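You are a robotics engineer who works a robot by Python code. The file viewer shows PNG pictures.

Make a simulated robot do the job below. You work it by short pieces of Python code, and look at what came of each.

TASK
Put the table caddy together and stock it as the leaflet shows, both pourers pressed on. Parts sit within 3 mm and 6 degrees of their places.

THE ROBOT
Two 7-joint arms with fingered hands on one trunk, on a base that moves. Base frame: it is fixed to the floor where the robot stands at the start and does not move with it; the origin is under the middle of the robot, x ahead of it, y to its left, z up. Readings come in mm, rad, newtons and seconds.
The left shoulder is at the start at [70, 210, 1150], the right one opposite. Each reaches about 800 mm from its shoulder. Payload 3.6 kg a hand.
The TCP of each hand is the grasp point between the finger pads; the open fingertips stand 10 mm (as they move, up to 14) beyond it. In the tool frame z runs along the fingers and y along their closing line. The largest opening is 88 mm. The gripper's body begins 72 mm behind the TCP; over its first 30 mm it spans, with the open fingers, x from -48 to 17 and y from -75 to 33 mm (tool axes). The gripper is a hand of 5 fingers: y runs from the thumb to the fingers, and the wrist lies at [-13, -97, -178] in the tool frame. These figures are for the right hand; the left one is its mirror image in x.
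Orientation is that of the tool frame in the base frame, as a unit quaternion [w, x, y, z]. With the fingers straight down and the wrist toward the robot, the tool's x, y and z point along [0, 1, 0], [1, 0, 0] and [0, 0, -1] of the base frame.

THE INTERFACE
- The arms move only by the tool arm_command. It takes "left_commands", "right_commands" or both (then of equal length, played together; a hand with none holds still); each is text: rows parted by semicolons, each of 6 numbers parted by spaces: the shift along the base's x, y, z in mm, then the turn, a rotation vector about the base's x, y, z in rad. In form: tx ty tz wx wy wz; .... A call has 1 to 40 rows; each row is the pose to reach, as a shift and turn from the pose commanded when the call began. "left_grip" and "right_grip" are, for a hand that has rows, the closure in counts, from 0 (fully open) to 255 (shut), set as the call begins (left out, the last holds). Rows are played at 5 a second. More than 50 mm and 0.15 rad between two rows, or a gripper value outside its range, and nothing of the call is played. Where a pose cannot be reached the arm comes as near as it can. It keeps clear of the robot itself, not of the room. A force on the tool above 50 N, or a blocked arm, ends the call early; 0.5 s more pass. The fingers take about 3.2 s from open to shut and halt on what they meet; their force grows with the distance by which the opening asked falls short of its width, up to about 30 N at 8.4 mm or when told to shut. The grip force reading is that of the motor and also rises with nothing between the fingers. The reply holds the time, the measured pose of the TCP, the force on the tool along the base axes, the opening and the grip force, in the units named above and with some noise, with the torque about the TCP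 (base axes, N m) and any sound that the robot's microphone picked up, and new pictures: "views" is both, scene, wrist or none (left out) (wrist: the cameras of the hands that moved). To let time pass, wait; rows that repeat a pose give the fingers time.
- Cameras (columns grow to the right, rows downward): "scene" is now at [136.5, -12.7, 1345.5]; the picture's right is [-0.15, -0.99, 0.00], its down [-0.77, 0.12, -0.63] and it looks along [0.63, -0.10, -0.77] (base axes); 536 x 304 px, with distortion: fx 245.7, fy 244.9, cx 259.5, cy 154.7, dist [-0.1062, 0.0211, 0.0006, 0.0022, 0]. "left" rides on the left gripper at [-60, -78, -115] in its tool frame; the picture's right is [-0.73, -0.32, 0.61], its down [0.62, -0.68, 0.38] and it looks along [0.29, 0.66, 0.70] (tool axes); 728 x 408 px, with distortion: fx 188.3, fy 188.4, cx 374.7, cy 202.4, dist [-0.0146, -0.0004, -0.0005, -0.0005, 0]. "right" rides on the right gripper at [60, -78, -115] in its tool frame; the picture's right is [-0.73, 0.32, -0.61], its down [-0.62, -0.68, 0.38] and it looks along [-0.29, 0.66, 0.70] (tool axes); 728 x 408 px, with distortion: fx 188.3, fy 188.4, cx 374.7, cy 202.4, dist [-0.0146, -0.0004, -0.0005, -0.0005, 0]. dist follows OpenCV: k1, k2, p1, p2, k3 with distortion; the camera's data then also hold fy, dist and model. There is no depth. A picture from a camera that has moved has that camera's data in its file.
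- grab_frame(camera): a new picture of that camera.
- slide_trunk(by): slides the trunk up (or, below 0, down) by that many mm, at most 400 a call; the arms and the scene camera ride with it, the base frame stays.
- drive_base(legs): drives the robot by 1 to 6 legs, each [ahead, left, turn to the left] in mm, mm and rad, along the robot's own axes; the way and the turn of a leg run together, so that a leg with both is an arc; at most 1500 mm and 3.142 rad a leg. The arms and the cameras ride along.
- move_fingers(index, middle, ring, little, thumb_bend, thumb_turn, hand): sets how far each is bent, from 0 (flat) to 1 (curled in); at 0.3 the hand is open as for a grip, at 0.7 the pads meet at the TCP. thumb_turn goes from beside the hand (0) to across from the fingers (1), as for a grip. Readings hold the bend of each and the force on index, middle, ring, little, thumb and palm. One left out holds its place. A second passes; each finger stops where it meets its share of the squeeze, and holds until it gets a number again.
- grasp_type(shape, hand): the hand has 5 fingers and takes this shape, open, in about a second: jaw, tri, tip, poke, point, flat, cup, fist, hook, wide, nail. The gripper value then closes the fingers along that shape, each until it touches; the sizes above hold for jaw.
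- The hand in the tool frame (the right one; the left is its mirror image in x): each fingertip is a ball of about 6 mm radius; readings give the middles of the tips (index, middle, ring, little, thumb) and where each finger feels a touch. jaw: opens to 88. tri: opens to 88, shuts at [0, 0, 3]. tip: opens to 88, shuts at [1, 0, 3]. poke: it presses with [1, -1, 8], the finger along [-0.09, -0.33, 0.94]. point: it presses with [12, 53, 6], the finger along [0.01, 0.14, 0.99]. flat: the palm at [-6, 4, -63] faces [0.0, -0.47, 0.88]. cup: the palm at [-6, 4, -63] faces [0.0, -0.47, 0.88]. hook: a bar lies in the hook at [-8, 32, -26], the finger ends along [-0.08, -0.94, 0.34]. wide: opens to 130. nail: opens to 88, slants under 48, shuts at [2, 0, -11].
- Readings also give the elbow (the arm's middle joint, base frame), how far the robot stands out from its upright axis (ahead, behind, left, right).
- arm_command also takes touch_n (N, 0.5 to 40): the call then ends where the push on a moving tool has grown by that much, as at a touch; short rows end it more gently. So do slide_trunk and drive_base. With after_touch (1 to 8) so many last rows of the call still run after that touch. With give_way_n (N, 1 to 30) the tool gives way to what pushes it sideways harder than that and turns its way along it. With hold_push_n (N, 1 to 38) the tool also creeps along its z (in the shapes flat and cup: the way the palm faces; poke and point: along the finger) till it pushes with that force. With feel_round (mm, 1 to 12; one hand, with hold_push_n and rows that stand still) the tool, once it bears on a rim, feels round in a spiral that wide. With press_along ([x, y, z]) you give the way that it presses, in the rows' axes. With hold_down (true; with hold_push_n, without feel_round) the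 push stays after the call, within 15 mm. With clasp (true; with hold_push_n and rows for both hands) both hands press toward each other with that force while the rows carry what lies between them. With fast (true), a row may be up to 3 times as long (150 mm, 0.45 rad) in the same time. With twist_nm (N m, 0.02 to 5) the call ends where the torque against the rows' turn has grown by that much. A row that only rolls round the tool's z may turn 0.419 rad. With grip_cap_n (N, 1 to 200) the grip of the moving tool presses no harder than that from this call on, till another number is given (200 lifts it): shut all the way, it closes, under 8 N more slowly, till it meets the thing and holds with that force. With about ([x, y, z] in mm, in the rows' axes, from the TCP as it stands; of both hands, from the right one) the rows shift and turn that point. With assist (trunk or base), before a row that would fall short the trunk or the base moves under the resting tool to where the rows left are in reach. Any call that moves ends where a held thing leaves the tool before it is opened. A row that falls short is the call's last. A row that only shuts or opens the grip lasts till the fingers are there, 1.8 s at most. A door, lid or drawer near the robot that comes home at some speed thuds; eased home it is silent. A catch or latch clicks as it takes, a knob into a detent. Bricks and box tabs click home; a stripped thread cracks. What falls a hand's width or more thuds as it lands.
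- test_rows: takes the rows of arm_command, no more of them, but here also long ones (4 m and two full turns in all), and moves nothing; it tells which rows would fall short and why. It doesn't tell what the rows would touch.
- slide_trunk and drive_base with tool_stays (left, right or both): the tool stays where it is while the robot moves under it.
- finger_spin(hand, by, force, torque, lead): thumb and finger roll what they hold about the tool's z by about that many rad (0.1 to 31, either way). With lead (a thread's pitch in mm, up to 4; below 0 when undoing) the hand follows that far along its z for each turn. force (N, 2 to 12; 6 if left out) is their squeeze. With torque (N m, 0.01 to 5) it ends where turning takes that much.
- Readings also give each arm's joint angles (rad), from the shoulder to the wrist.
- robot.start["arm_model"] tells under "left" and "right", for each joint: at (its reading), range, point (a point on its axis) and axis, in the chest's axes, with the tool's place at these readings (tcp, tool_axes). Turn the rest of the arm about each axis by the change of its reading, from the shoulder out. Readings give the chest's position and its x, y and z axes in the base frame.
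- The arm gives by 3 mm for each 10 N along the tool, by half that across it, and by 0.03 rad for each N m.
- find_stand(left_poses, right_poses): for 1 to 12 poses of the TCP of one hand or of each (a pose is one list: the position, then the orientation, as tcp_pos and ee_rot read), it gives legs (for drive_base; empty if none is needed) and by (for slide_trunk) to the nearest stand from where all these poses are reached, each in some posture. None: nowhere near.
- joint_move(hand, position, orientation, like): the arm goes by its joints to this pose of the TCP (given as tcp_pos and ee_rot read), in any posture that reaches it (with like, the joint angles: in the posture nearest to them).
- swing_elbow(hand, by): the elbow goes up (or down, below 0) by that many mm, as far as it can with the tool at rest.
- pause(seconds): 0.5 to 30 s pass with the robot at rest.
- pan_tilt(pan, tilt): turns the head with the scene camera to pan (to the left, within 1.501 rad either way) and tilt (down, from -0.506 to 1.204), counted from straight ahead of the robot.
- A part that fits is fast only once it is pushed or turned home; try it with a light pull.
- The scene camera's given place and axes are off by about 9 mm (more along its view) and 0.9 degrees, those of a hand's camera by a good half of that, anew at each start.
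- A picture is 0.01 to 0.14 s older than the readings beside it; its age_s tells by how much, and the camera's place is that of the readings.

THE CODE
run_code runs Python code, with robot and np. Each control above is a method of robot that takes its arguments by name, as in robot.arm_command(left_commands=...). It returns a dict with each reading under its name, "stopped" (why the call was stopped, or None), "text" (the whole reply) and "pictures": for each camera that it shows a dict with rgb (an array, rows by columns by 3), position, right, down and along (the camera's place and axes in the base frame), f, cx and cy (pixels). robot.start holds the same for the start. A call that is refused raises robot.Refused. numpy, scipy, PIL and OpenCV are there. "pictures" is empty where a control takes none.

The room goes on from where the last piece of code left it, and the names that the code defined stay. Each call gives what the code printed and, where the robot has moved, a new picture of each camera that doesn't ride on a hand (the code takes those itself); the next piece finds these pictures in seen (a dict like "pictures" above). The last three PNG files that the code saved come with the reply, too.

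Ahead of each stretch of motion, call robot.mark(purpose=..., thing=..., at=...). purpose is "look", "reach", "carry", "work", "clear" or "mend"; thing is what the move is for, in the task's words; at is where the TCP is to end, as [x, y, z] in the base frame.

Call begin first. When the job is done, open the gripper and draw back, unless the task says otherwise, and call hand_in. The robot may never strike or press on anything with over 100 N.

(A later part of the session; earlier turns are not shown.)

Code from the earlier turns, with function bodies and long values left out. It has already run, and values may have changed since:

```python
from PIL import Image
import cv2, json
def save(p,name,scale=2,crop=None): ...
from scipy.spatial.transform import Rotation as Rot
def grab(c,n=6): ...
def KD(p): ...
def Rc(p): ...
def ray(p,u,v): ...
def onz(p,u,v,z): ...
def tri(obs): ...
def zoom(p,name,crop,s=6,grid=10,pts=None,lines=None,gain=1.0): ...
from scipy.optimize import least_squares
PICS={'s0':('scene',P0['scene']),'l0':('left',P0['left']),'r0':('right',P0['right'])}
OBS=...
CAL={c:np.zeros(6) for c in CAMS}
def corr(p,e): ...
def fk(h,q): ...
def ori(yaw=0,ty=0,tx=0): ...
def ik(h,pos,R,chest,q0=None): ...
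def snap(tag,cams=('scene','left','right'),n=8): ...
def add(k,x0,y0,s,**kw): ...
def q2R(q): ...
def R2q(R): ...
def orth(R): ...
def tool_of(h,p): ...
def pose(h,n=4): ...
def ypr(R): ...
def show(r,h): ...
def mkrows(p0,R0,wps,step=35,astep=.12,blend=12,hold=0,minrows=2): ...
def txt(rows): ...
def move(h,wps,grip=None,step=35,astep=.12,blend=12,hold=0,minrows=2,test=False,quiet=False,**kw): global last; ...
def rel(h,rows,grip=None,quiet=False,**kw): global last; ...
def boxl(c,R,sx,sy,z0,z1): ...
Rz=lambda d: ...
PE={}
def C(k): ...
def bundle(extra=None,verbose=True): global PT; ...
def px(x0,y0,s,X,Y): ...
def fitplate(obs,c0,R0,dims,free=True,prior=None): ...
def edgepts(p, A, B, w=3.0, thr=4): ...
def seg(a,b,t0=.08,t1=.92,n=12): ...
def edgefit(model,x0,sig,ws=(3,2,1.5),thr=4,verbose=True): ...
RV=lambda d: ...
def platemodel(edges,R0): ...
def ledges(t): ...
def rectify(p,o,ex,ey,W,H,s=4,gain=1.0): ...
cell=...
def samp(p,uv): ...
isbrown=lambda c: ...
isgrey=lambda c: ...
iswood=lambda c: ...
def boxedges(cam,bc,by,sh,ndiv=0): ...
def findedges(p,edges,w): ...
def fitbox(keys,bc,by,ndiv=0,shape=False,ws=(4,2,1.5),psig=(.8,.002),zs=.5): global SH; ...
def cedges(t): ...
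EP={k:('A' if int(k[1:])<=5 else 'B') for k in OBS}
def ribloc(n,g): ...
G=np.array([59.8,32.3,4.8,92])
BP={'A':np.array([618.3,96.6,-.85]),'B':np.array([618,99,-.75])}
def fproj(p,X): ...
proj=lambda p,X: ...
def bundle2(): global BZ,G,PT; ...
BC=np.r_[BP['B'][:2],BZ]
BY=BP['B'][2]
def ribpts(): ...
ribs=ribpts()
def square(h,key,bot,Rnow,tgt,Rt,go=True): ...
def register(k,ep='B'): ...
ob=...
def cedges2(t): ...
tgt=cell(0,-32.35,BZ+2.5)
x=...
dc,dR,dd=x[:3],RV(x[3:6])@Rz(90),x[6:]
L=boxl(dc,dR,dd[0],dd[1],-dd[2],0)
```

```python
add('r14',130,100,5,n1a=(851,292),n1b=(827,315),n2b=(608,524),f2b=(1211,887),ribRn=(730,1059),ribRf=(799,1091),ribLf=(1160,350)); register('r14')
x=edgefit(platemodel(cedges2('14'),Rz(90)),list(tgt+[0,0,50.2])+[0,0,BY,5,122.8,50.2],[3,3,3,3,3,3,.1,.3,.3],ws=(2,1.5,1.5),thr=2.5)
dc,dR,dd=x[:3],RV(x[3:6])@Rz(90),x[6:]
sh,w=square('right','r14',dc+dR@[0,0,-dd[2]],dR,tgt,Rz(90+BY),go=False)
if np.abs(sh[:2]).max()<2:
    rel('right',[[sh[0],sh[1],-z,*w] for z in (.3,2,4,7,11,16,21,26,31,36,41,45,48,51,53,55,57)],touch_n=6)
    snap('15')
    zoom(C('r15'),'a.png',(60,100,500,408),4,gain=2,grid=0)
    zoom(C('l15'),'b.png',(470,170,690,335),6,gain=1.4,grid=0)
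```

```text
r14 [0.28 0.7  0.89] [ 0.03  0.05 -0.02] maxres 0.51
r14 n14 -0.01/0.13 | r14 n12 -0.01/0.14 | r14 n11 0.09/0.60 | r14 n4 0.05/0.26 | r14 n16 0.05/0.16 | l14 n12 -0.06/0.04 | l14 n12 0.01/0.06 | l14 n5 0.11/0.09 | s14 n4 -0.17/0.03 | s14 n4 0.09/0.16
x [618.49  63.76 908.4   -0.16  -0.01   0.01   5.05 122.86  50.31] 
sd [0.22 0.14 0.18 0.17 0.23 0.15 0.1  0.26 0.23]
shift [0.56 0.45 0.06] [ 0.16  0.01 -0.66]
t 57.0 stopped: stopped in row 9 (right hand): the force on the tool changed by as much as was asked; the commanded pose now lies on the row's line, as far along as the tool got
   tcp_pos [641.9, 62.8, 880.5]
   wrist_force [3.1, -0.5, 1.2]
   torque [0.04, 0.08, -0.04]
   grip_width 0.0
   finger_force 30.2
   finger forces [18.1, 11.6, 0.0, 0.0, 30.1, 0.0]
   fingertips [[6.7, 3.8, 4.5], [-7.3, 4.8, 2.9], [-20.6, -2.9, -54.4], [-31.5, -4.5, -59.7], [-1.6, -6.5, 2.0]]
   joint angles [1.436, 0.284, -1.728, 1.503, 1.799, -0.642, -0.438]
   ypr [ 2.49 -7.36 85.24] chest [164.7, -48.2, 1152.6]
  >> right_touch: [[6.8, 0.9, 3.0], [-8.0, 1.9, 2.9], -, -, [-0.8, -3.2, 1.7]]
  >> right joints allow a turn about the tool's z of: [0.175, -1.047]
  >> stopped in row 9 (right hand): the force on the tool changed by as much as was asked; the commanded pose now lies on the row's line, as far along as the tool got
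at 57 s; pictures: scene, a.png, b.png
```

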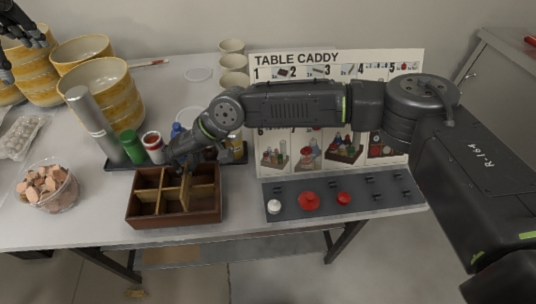

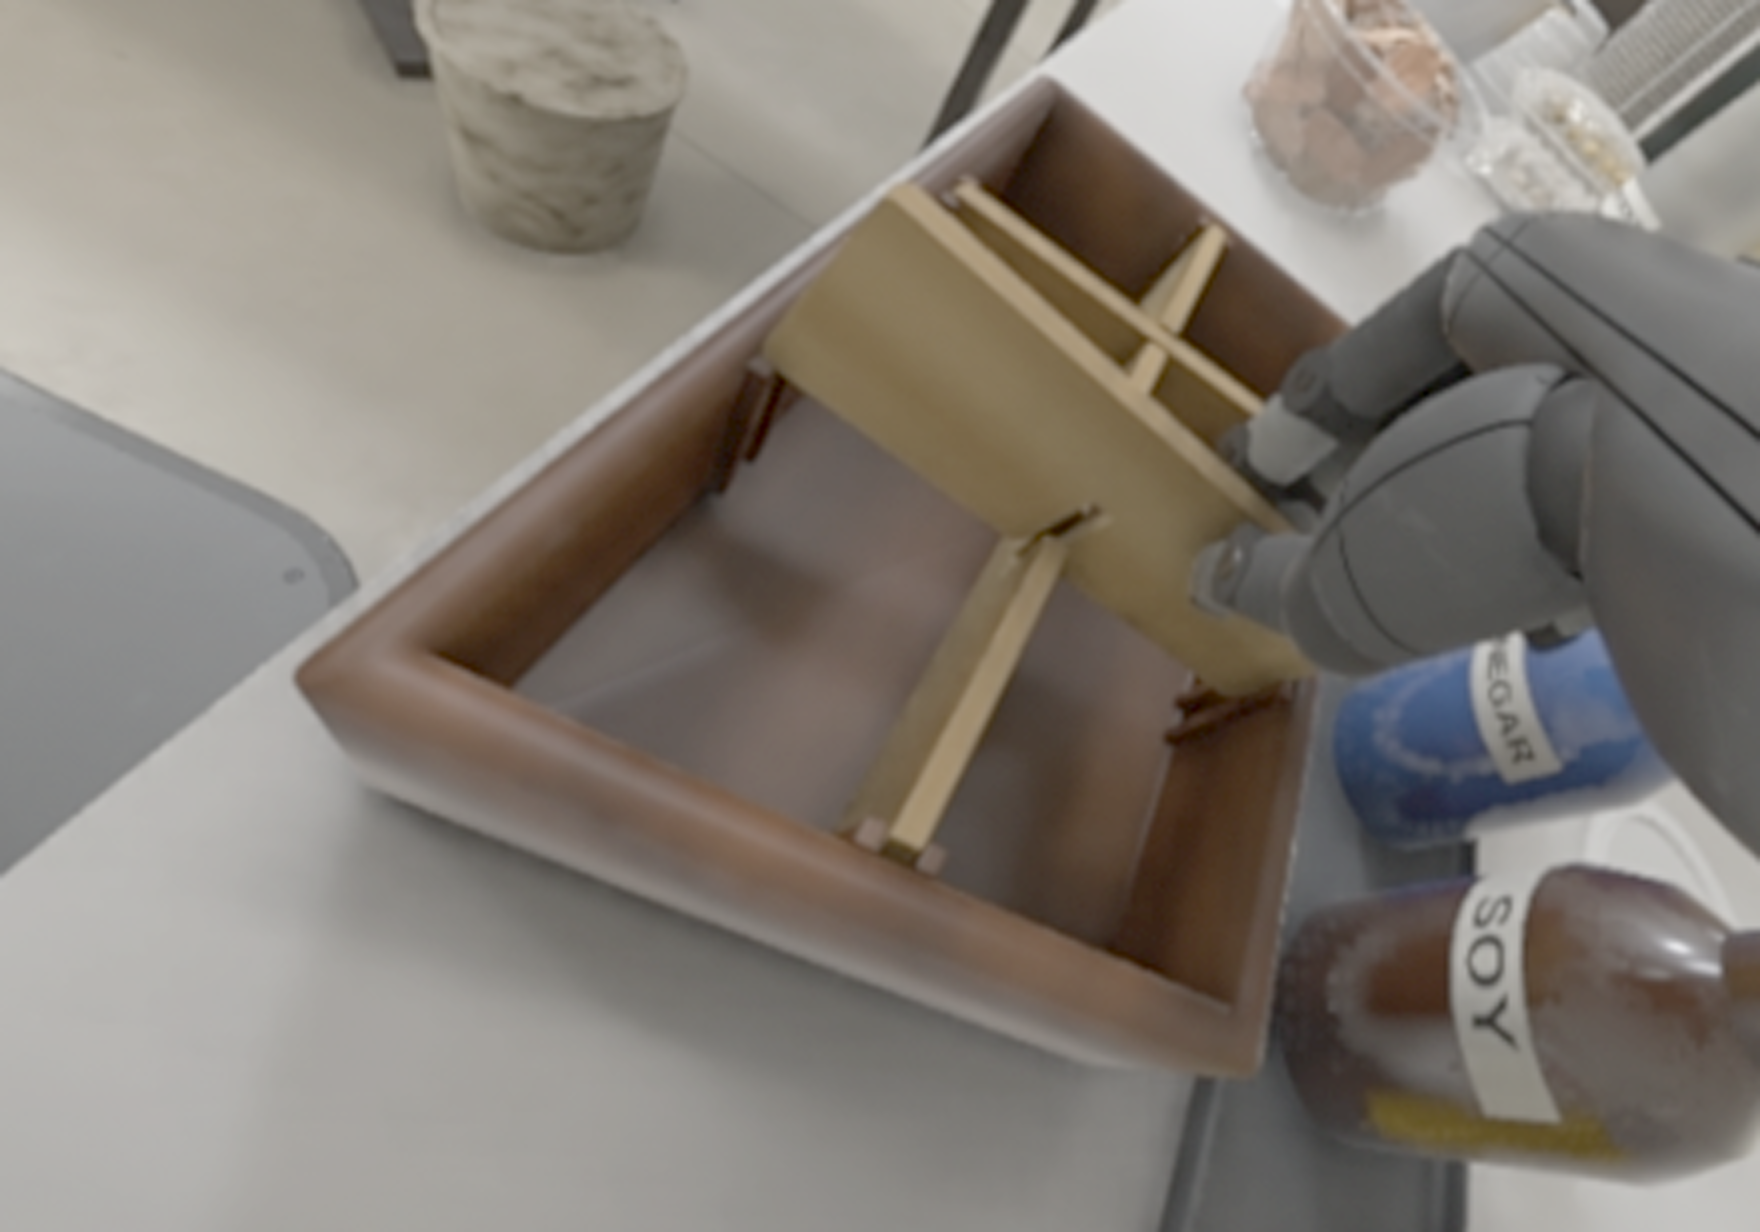

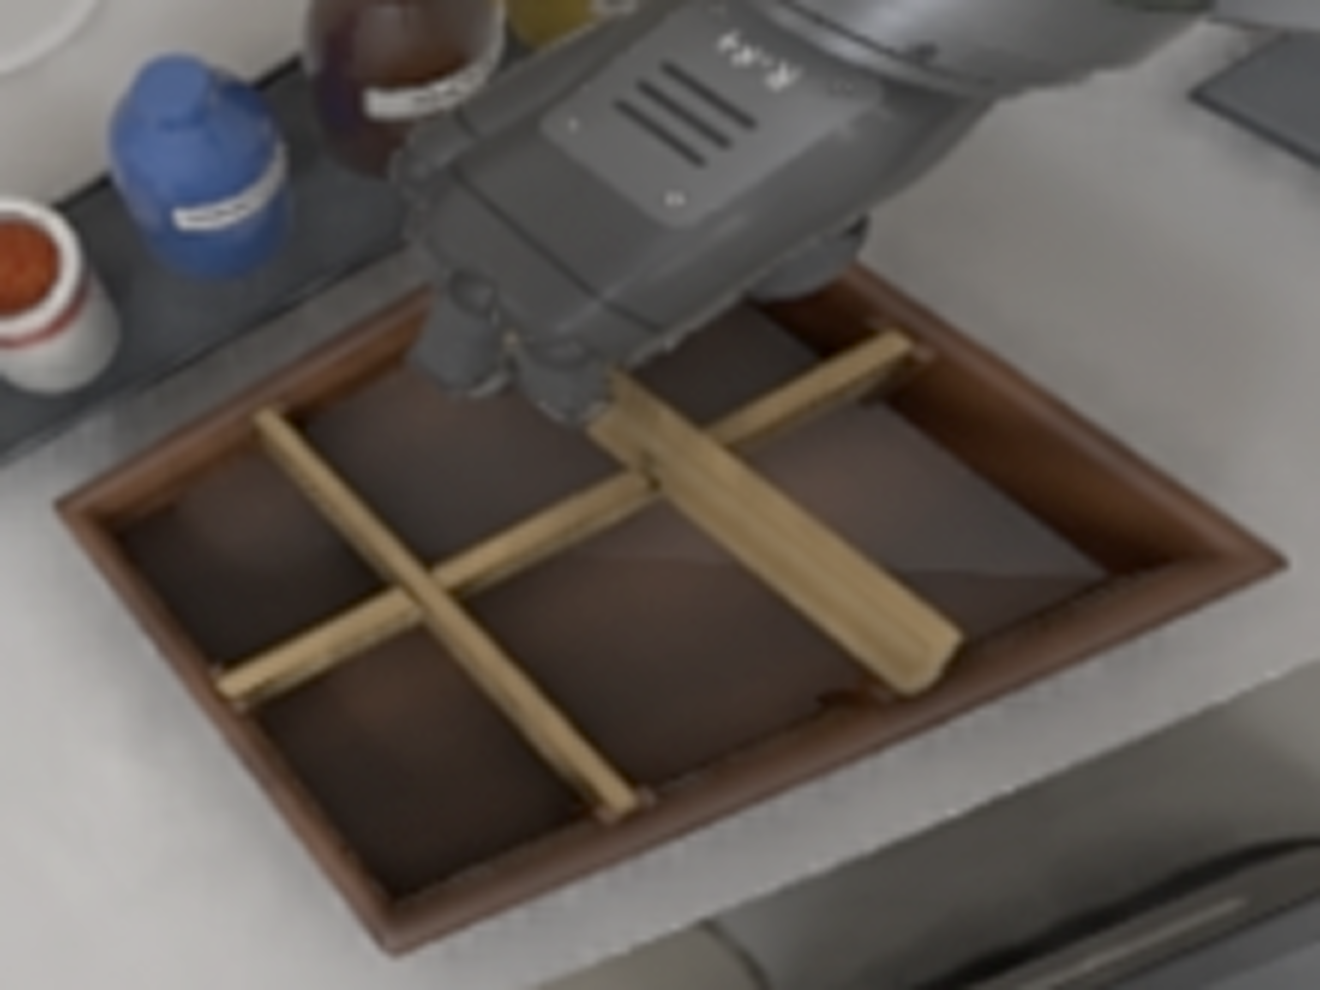

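```python
add('r15',60,100,4,n1a=(969,181),n1b=(949,199),n2b=(762,367),f2b=(1292,686),ribRn=(872,832),ribRf=(931,859),ribLf=(1227,240),ribLn=(1204,221))
add('l15',470,170,6,n1a=(606,815),n1b=(644,796),n2a=(884,692),ribLf=(216,674),ribLn=(241,706),ribRn=(923,354))
def boxfromribs(keys,ep):
    global BC,BY,ribs
    sp=np.array([.8,.8,.8,.002,.002,.002])
    def f(x):
        r=[]
        for j,k in enumerate(keys):
            e=x[3+6*j:9+6*j]; ns=[n for n in OBS[k] if ribloc(n,G) is not None]
            r+=[((proj(corr(PICS[k][1],CAL[PICS[k][0]]+e),[np.r_[x[:2],BZ]+Rz(x[2])@ribloc(n,G) for n in ns])-np.array([OBS[k][n] for n in ns]))/.35).ravel(),e/sp]
        return np.concatenate(r)
    s=least_squares(f,np.r_[BC[:2],BY,np.zeros(6*len(keys))],x_scale='jac')
    for j,k in enumerate(keys): PE[k]=s.x[3+6*j:9+6*j]; EP[k]=ep
    BC=np.r_[s.x[:2],BZ];BY=s.x[2];BP[ep]=s.x[:3].copy();ribs=ribpts();print(BC,BY,np.abs(s.fun).max())
boxfromribs(['r15','l15'],'C')
ob=[('r15',(1,1,0),px(60,100,4,913,178)),('r15',(-1,1,0),px(60,100,4,891,192)),('r15',(-1,1,-1),px(60,100,4,761,357)),('r15',(-1,-1,-1),px(60,100,4,1228,702)),('r15',(-1,0,-.5),px(60,100,4,1100,510)),
('l15',(-1,1,0),px(470,170,6,966,638)),('l15',(1,1,-1),px(470,170,6,906,699))]
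dc,dR,dd=fitplate(ob,[622,65,896],Rz(90),[5,122.8,50.2])
for sy in (1,-1): print('bottom end',dc+dR@[0,sy*dd[1]/2,-dd[2]],cell(-sy*61.4,-32.3,BZ))
```

```text
[615.83083095  96.36219824 855.65545273] -1.3829259777829468 4.198378842505203
top centre [620.72  63.91 895.05] rot [-1.05  9.09 -1.8 ] dims [  5.2 120.6  49.9] 
 res [-0.9 -0.6 -0.4 -0.3 -0.4 -0.4 -0.4 -0.3  0.5  0.7 -1.4 -1.2 -0.6 -1.1  0.2 -0.4 -0.1] 
 sd [0.386 0.438 0.469 0.01  0.005 0.005 0.247 0.785 0.711]
bottom end [553.33362397  65.09641259 855.3376975 ] [553.66917831  65.55345045 855.65545273]
bottom end [672.3393169   61.14464993 836.32888347] [676.43340988  62.58976232 855.65545273]
at 57 s; pictures: none, as the robot has not moved
```

```python
robot.mark(purpose="mend",thing="second cross divider",at=list(cell(25,-32.3,847)))
N=dc+dR@[0,61.4,-50.2]
sh,w=square('right','r15',N,dR,cell(-61.0,-32.35,BZ+1.5),RV([0,2.5,0])@Rz(90+BY),go=False)
rel('right',[np.r_[sh*t+[0,0,(1-t)*1.5],w*t] for t in (.3,.65,1)])
snap('16')
zoom(C('r16'),'a.png',(160,100,420,340),6,gain=2,grid=0,pts=ribs)
zoom(C('l16'),'b.png',(470,170,690,335),6,gain=1.4,grid=0,pts=ribs)
```

```text
shift [-1.72  0.47 12.16] [ 0.95 -6.6   0.4 ]
t 58.0 stopped: None
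   tcp_pos [638.3, 63.3, 893.1]
   wrist_force [-1.4, -0.4, -0.8]
   torque [-0.02, 0.05, -0.01]
   grip_width 0.0
   finger_force 29.5
   finger forces [17.5, 12.1, 0.1, 0.1, 29.7, 0.1]
   fingertips [[6.7, 3.8, 4.5], [-7.3, 4.8, 2.9], [-20.6, -2.9, -54.4], [-31.5, -4.5, -59.7], [-0.8, -7.5, 2.0]]
   joint angles [1.491, 0.314, -1.777, 1.611, 1.644, -0.548, -0.318]
   ypr [-3.88 -8.95 86.62] chest [163.8, -48.1, 1152.6]
  >> right_touch: [[7.2, 0.7, 2.6], [-7.6, 2.1, 2.4], -, -, [-1.5, -3.0, 1.6]]
  >> right joints allow a turn about the tool's z of: [0.0, -1.396]
at 58 s; pictures: scene, a.png, b.png
```

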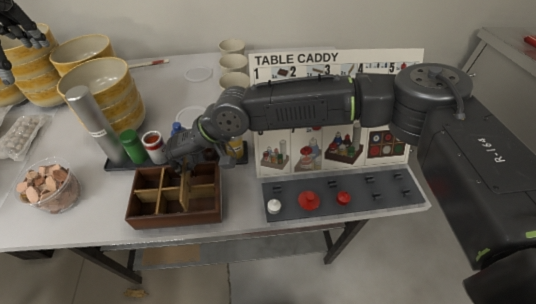

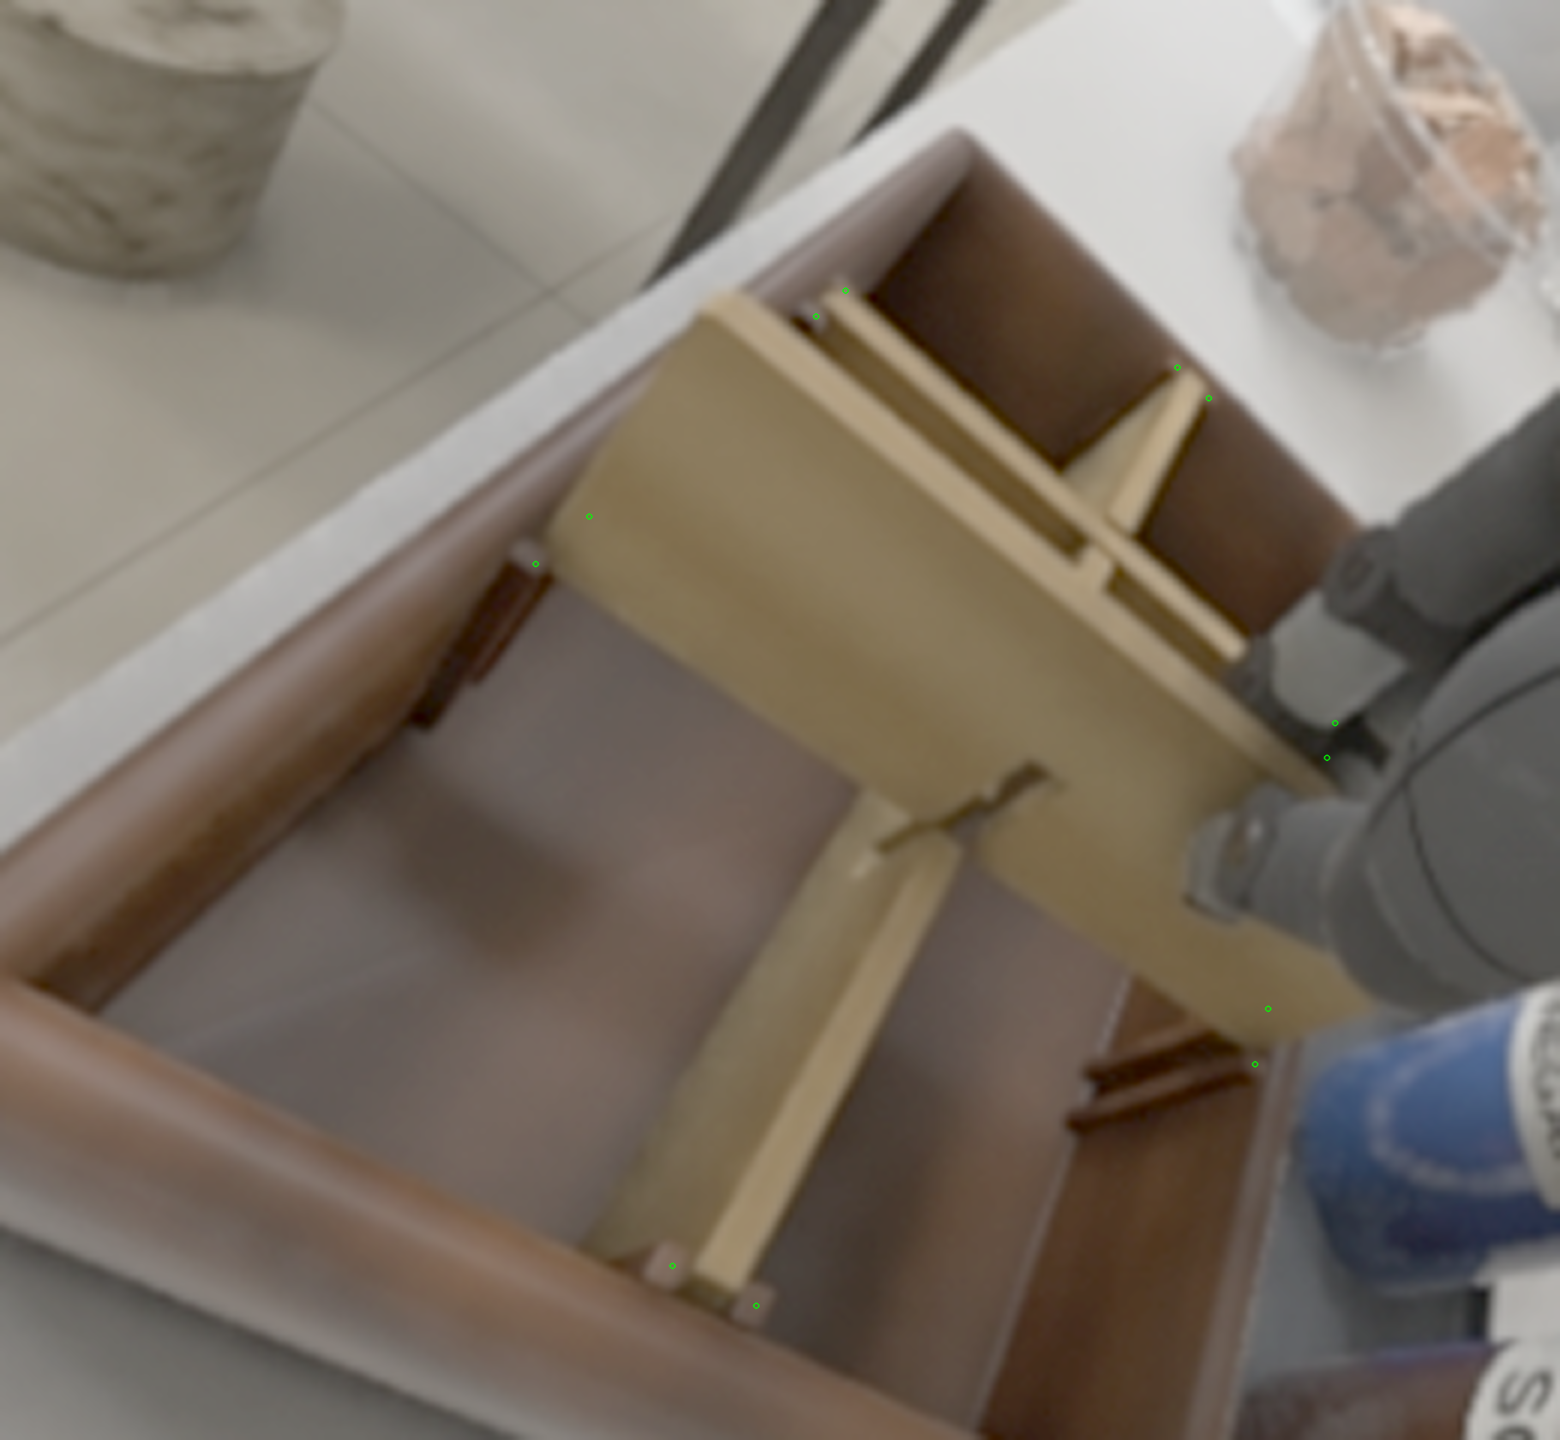

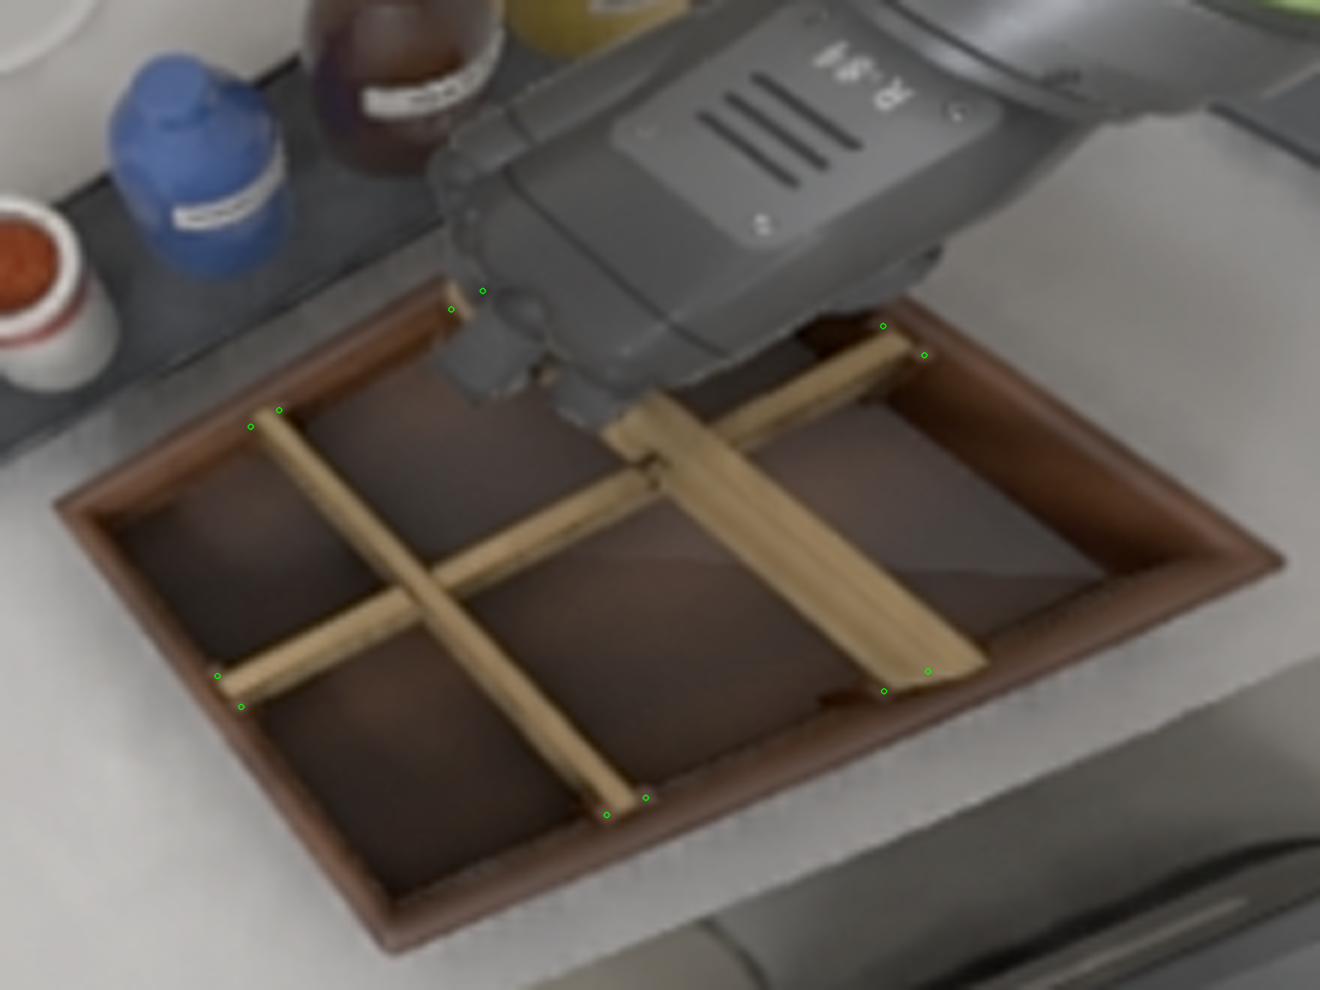

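```python
add('r16',160,100,6,n1a=(841,286),n1b=(812,315),n2b=(527,555),f2b=(1254,1062),ribRn=(666,1265),ribRf=(753,1305),ribLf=(1209,398),ribLn=(1176,366))
add('l16',470,170,6,n1a=(606,815),n1b=(644,796),ribLf=(216,674),ribLn=(241,706),ribRn=(921,352))
boxfromribs(['r16','l16'],'D')
ob=[('r16',(1,1,0),px(160,100,6,738,286)),('r16',(-1,1,0),px(160,100,6,703,305)),('r16',(-1,1,-1),px(160,100,6,534,553)),('r16',(-1,-1,-1),px(160,100,6,1252,1054)),('r16',(-1,0,-.5),px(160,100,6,1048,766)),
('l16',(-1,1,0),px(470,170,6,992,661)),('l16',(1,1,-1),px(470,170,6,892,691))]
dc,dR,dd=fitplate(ob,[618,65,903],Rz(90),[5,122.8,50.2])
x=edgefit(platemodel([e for e in cedges2('16') if e[0][0]!='s'],Rz(90)),list(dc)+list(np.degrees(Rot.from_matrix(dR@Rz(-90)).as_rotvec()))+[5,122.8,50.2],[3,3,3,4,3,3,.1,.3,.3],ws=(2,1.5,1.5),thr=2.5)
dc,dR,dd=x[:3],RV(x[3:6])@Rz(90),x[6:]
for sy in (1,-1): print('bottom end',dc+dR@[0,sy*dd[1]/2,-dd[2]],cell(-sy*61.4,-32.3,BZ))
```

```text
[615.36026245  96.31731694 855.65545273] -1.3722380882611953 1.926191237110483
top centre [614.93  64.73 902.54] rot [-0.43  0.17 -1.05] dims [  5.1 121.3  48.9] 
 res [-0.6 -0.8  0.2 -0.1  0.1 -0.1  0.  -0.5 -0.2  1.1 -0.6 -0.3 -0.  -0.6  0.2 -0.3 -0.3] 
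 sd [0.421 0.43  0.429 0.01  0.005 0.005 0.247 0.796 0.686]
r16 n14 0.01/0.15 | r16 n12 -0.05/0.30 | r16 n11 0.16/0.77 | r16 n4 -0.16/0.51 | r16 n16 0.04/0.10 | l16 n12 -0.01/0.10 | l16 n12 0.02/0.07 | l16 n5 -0.04/0.10
x [614.8   64.83 902.94  -0.32  -0.39  -1.1    5.02 122.73  50.36] 
sd [0.25 0.15 0.19 0.19 0.24 0.17 0.09 0.28 0.23]
bottom end [553.79083639  65.71978579 852.15644682] [553.20435792  65.49697412 855.65545273]
bottom end [676.4996248   63.36534388 853.00559558] [675.96914019  62.55618634 855.65545273]
at 58 s; pictures: none, as the robot has not moved
```

```python
robot.mark(purpose="carry",thing="second cross divider",at=[638,63,846])
rel('right',[[0,-.3,-z,0,.004] for z in (3,7,12,17,22,27,32,37,41,44,47,49,51,53)],touch_n=6)
snap('17')
zoom(C('r17'),'a.png',(60,60,500,408),4,gain=2,grid=0,pts=ribs)
zoom(C('l17'),'b.png',(470,170,690,335),6,gain=1.4,grid=0,pts=ribs)
```

```text
t 61.2 stopped: stopped in row 14 (right hand): the force on the tool changed by as much as was asked; the commanded pose now lies on the row's line, as far along as the tool got
   tcp_pos [640.6, 62.5, 847.3]
   wrist_force [-0.3, 1.2, 1.1]
   torque [0.02, 0.03, -0.01]
   grip_width 0.0
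   finger_force 30.1
   finger forces [17.4, 11.8, 0.0, 0.1, 29.0, 0.1]
   fingertips [[7.8, 3.2, 4.3], [-7.3, 4.8, 2.9], [-20.6, -2.9, -54.4], [-31.5, -4.5, -59.7], [-0.8, -7.5, 2.0]]
   joint angles [1.407, 0.291, -1.813, 1.546, 1.623, -0.489, -0.377]
   ypr [-3.98 -8.96 86.52] chest [162.6, -47.6, 1153.3]
  >> right_touch: [[6.6, 1.0, 3.4], [-7.8, 1.7, 1.9], -, -, [-0.9, -3.9, 2.9]]
  >> right joints allow a turn about the tool's z of: [0.0, -1.396]
  >> stopped in row 14 (right hand): the force on the tool changed by as much as was asked; the commanded pose now lies on the row's line, as far along as the tool got
at 61 s; pictures: scene, a.png, b.png
```

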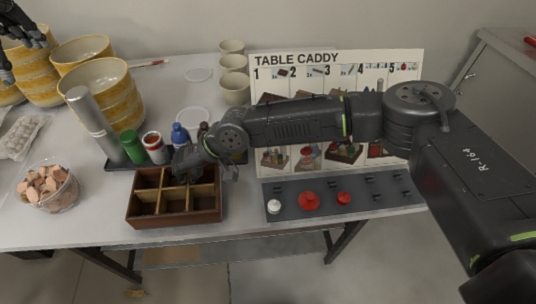

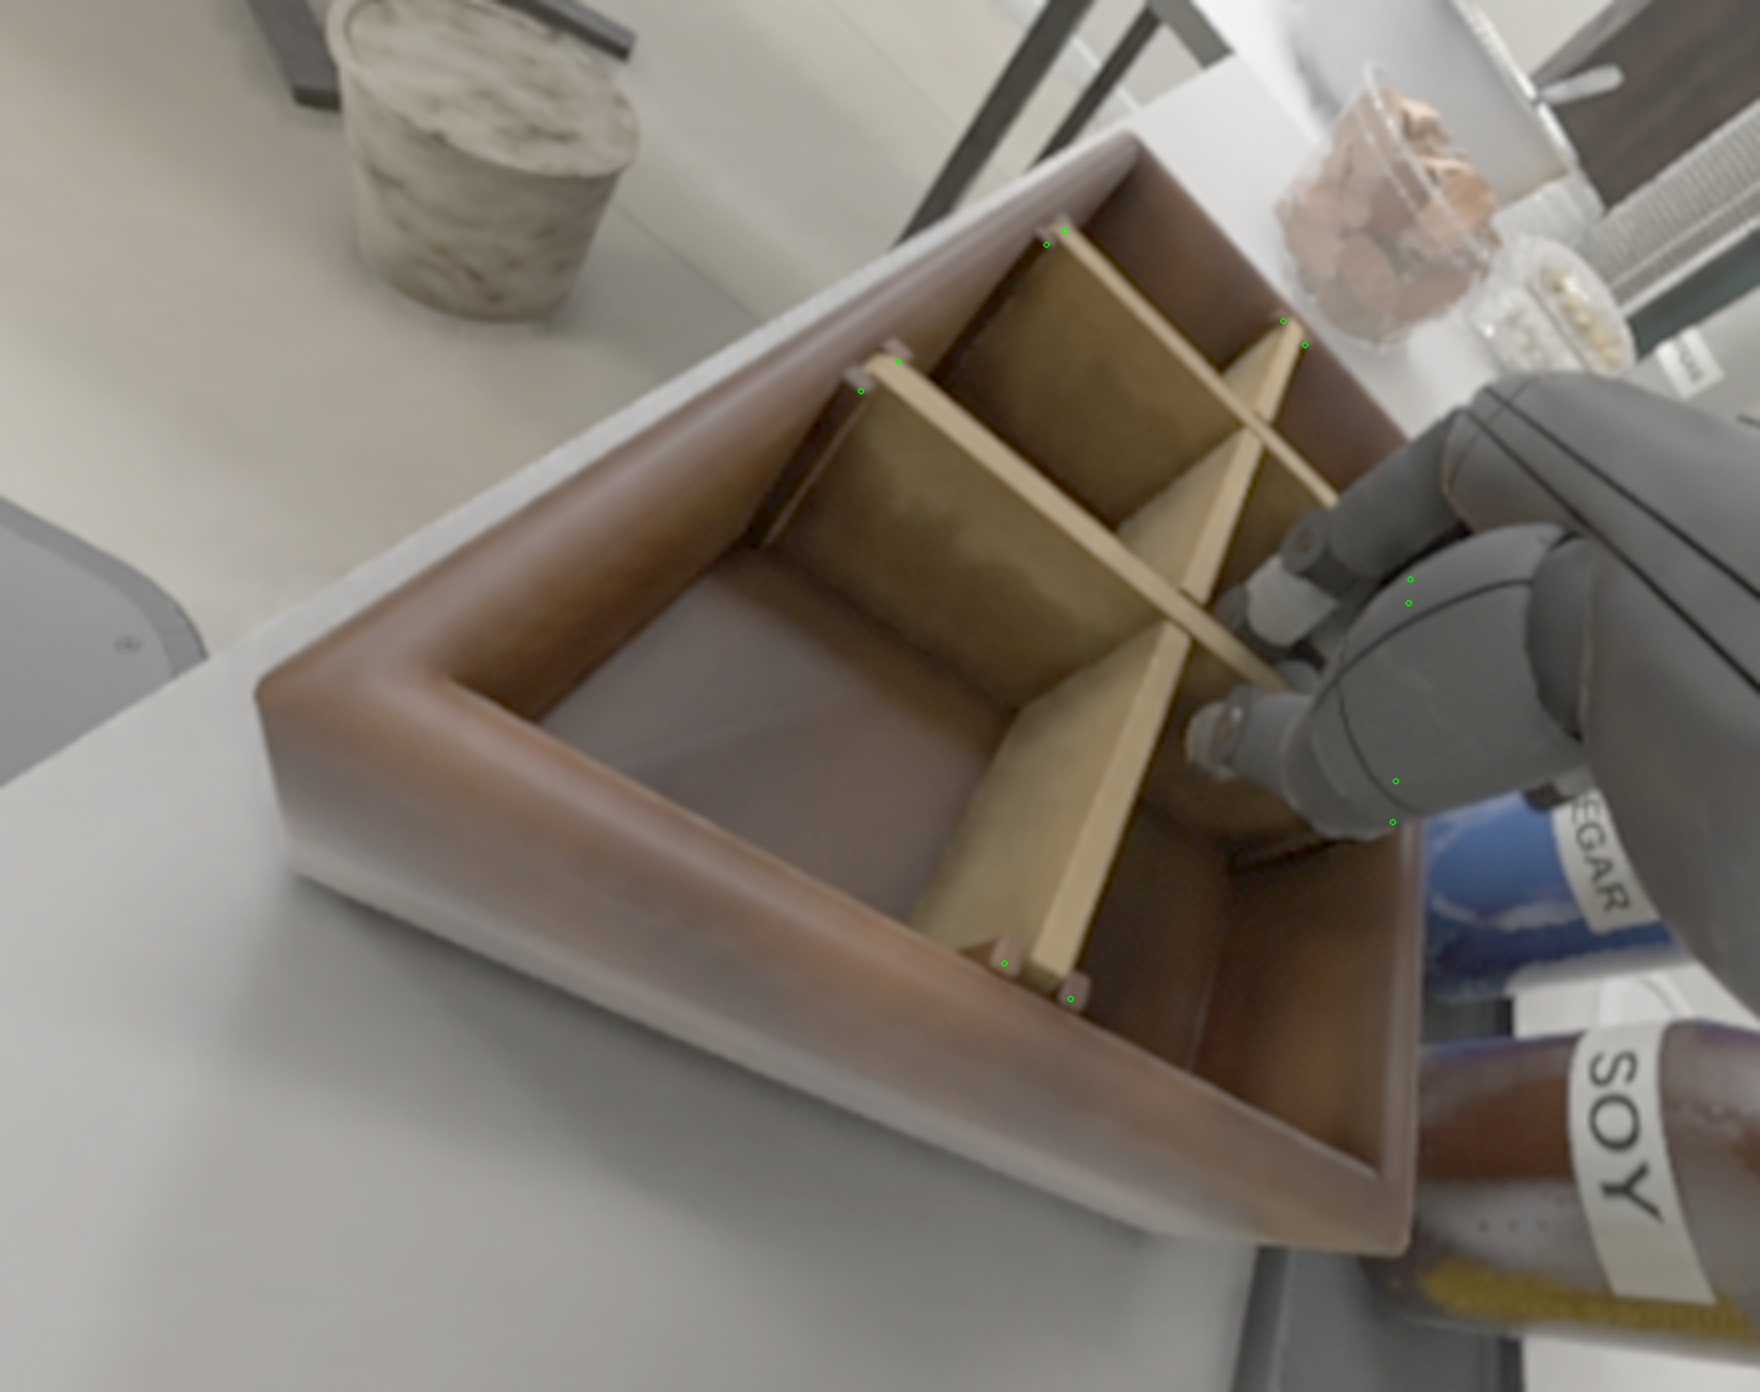

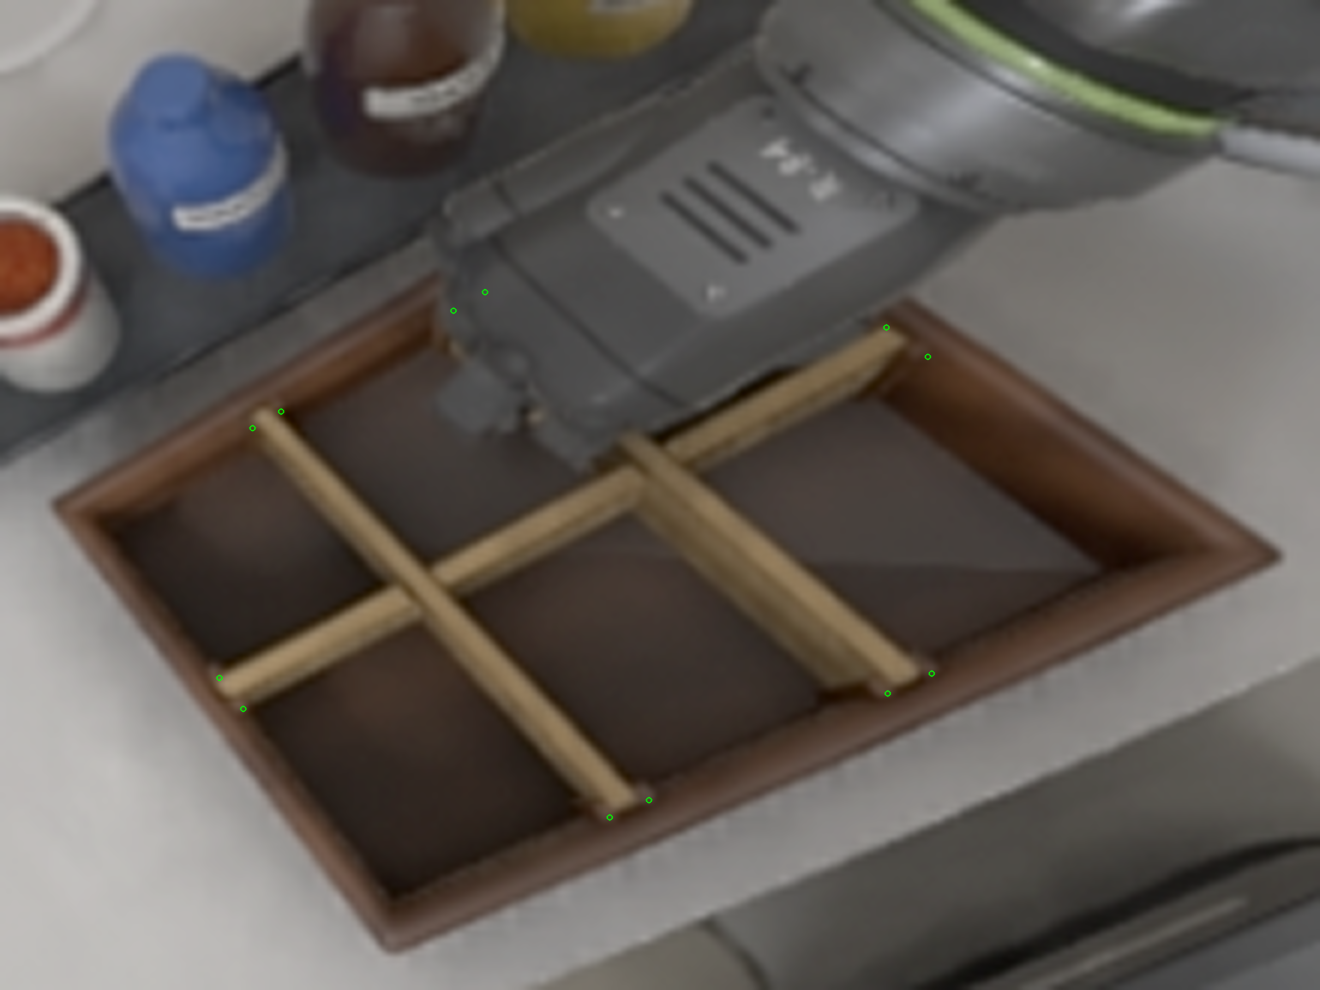

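```python
add('r17',60,60,4,n1a=(1063,219),n1b=(1045,235),n2a=(896,348),n2b=(857,379),ribRn=(1006,958),ribRf=(1074,991))
add('l17',470,170,6,n1a=(606,812),n1b=(643,794),n2a=(881,687),n2b=(923,668),ribLf=(215,674),ribLn=(239,705),ribRn=(918,350))
boxfromribs(['r17','l17'],'E')
def circ(c,r,R=np.eye(3),a0=0,a1=360,n=25):
    a=np.radians(np.linspace(a0,a1,n)); return np.array(c)+(R@np.stack([r*np.cos(a),r*np.sin(a),0*a])).T
def silang(k,c,r,R=np.eye(3)):
    d=R.T@(C(k)['position']-c); return np.degrees(np.arctan2(d[1],d[0])),np.degrees(np.arccos(min(.999,r/np.hypot(d[0],d[1]))))
def revl(k,c,prof,R=np.eye(3),rings=None):
    c=np.array(c,float); L=[circ(c+R@[0,0,z],r,R) for i,(r,z) in enumerate(prof) if rings is None or i in rings]
    for s in(1,-1):
        l=[]
        for r,z in prof:
            a,b=silang(k,c,r,R); l.append(circ(c+R@[0,0,z],r,R,a+s*b,a+s*b,1)[0])
        L.append(l)
    return L
def side(k,c,R,r,s,z0,z1,n=10):
    a,b=silang(k,c,r,R); P=lambda z:circ(c+R@[0,0,z],r,R,a+s*b,a+s*b,1)[0]; return (k,seg(P(z0),P(z1),0,1,n))
def arc(k,c,R,r,z,a0,a1,n=14):
    a,_=silang(k,c,r,R); return (k,(circ(c+R@[0,0,z],r,R,a+a0,a+a1,n),circ(c+R@[0,0,z],r,R,a+a0+1,a+a1+1,n)))
I3=np.eye(3); CY={}
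spec={'blue':(['r0','r1','r4','r9','r10','s1','l0'],23,(862,885)),'soy':(['r0','r1','r13','r15','r17','s1','l0'],23,(855,885)),'ses':(['r0','r1','r2','r3','s1','l0','l1'],21,(825,875)),'chili':(['r0','r4','r5','r7','r9','s1','l0'],23,(850,878)),'green':(['r0','r1','r4','r5','r7','s1','l0'],20,(830,875)),'steel':(['r4','r5','s0','s1','l0','l1'],23,(880,1020))}
for n,(ks,r0,zz) in spec.items():
    m=lambda x:[side(k,np.r_[x[:2],0],I3,x[2],s,*zz) for k in ks for s in(1,-1)]
    x=edgefit(m,[*PT[n][:2],r0],[1,1,3],ws=(3,2,1.5),verbose=False); CY[n]=x; print(n,x.round(1),PT[n].round(1))
def unwrap(k,c,r,z0,z1,R=I3,s=4):
    a=np.arange(0,360,.25); z=np.arange(z1,z0,-1/s); A,Z=np.meshgrid(np.radians(a),z); N=np.stack([np.cos(A),np.sin(A),0*A],-1)@R.T; X=np.array(c)+r*N+Z[...,None]*R[:,2]
    p=C(k); im=samp(p,proj(p,X.reshape(-1,3))).reshape(X.shape); im[((p['position']-X)*N).sum(-1)<0]=0
    im=(255*(im/255)**.7).astype(np.uint8).copy()
    for d in range(0,360,10):
        cv2.line(im,(d*4,0),(d*4,8),(255,255,0),1)
        if d%20==0: cv2.putText(im,str(d),(d*4-12,20),0,.38,(255,255,0),1)
    cv2.putText(im,k,(5,50),0,.7,(0,255,255),1); return im
U=lambda n,k,z0,z1:unwrap(k,np.r_[CY[n][:2],0],CY[n][2],z0,z1)
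Image.fromarray(np.vstack([U('blue','r9',840,880),U('blue','r10',840,880),U('soy','r15',840,880),U('soy','r17',840,880),U('ses','r2',825,865),U('ses','s1',825,865)])).save('a.png')
Image.fromarray(np.vstack([U('chili','r1',820,865),U('chili','r9',820,865),U('chili','r0',820,865),U('green','r7',825,865),U('green','l0',825,865),U('green','l1',825,865),U('steel','r4',890,940),U('steel','l0',890,940),U('steel','s1',890,940)])).save('b.png')
prof={'blue':[(23.5,806),(23.5,885),(21,898),(16,906),(9,910),(9,922)]}
zoom(C('r9'),'c.png',(340,240,500,408),7,gain=1.5,lines=revl('r9',np.r_[CY['blue'][:2],0],prof['blue']))
```

```text
[615.02044771  96.49396046 855.65545273] -1.120433211645878 1.5109105991856238
blue [755.7  83.9  24.5] [755.9  83.9 921.7]
soy [748.2  17.2  24.6] [748.5  17.3 921.7]
ses [744.6 -50.1  23.1] [742.7 -49.7 896.9]
chili [755.3 156.7  24.4] [755.8 157.7 885.5]
green [765.6 217.2  22.9] [764.2 216.9 895.8]
steel [768.1 274.7  25.2] [ 767.5  274.9 1035.8]
at 61 s; pictures: a.png, b.png, c.png
```

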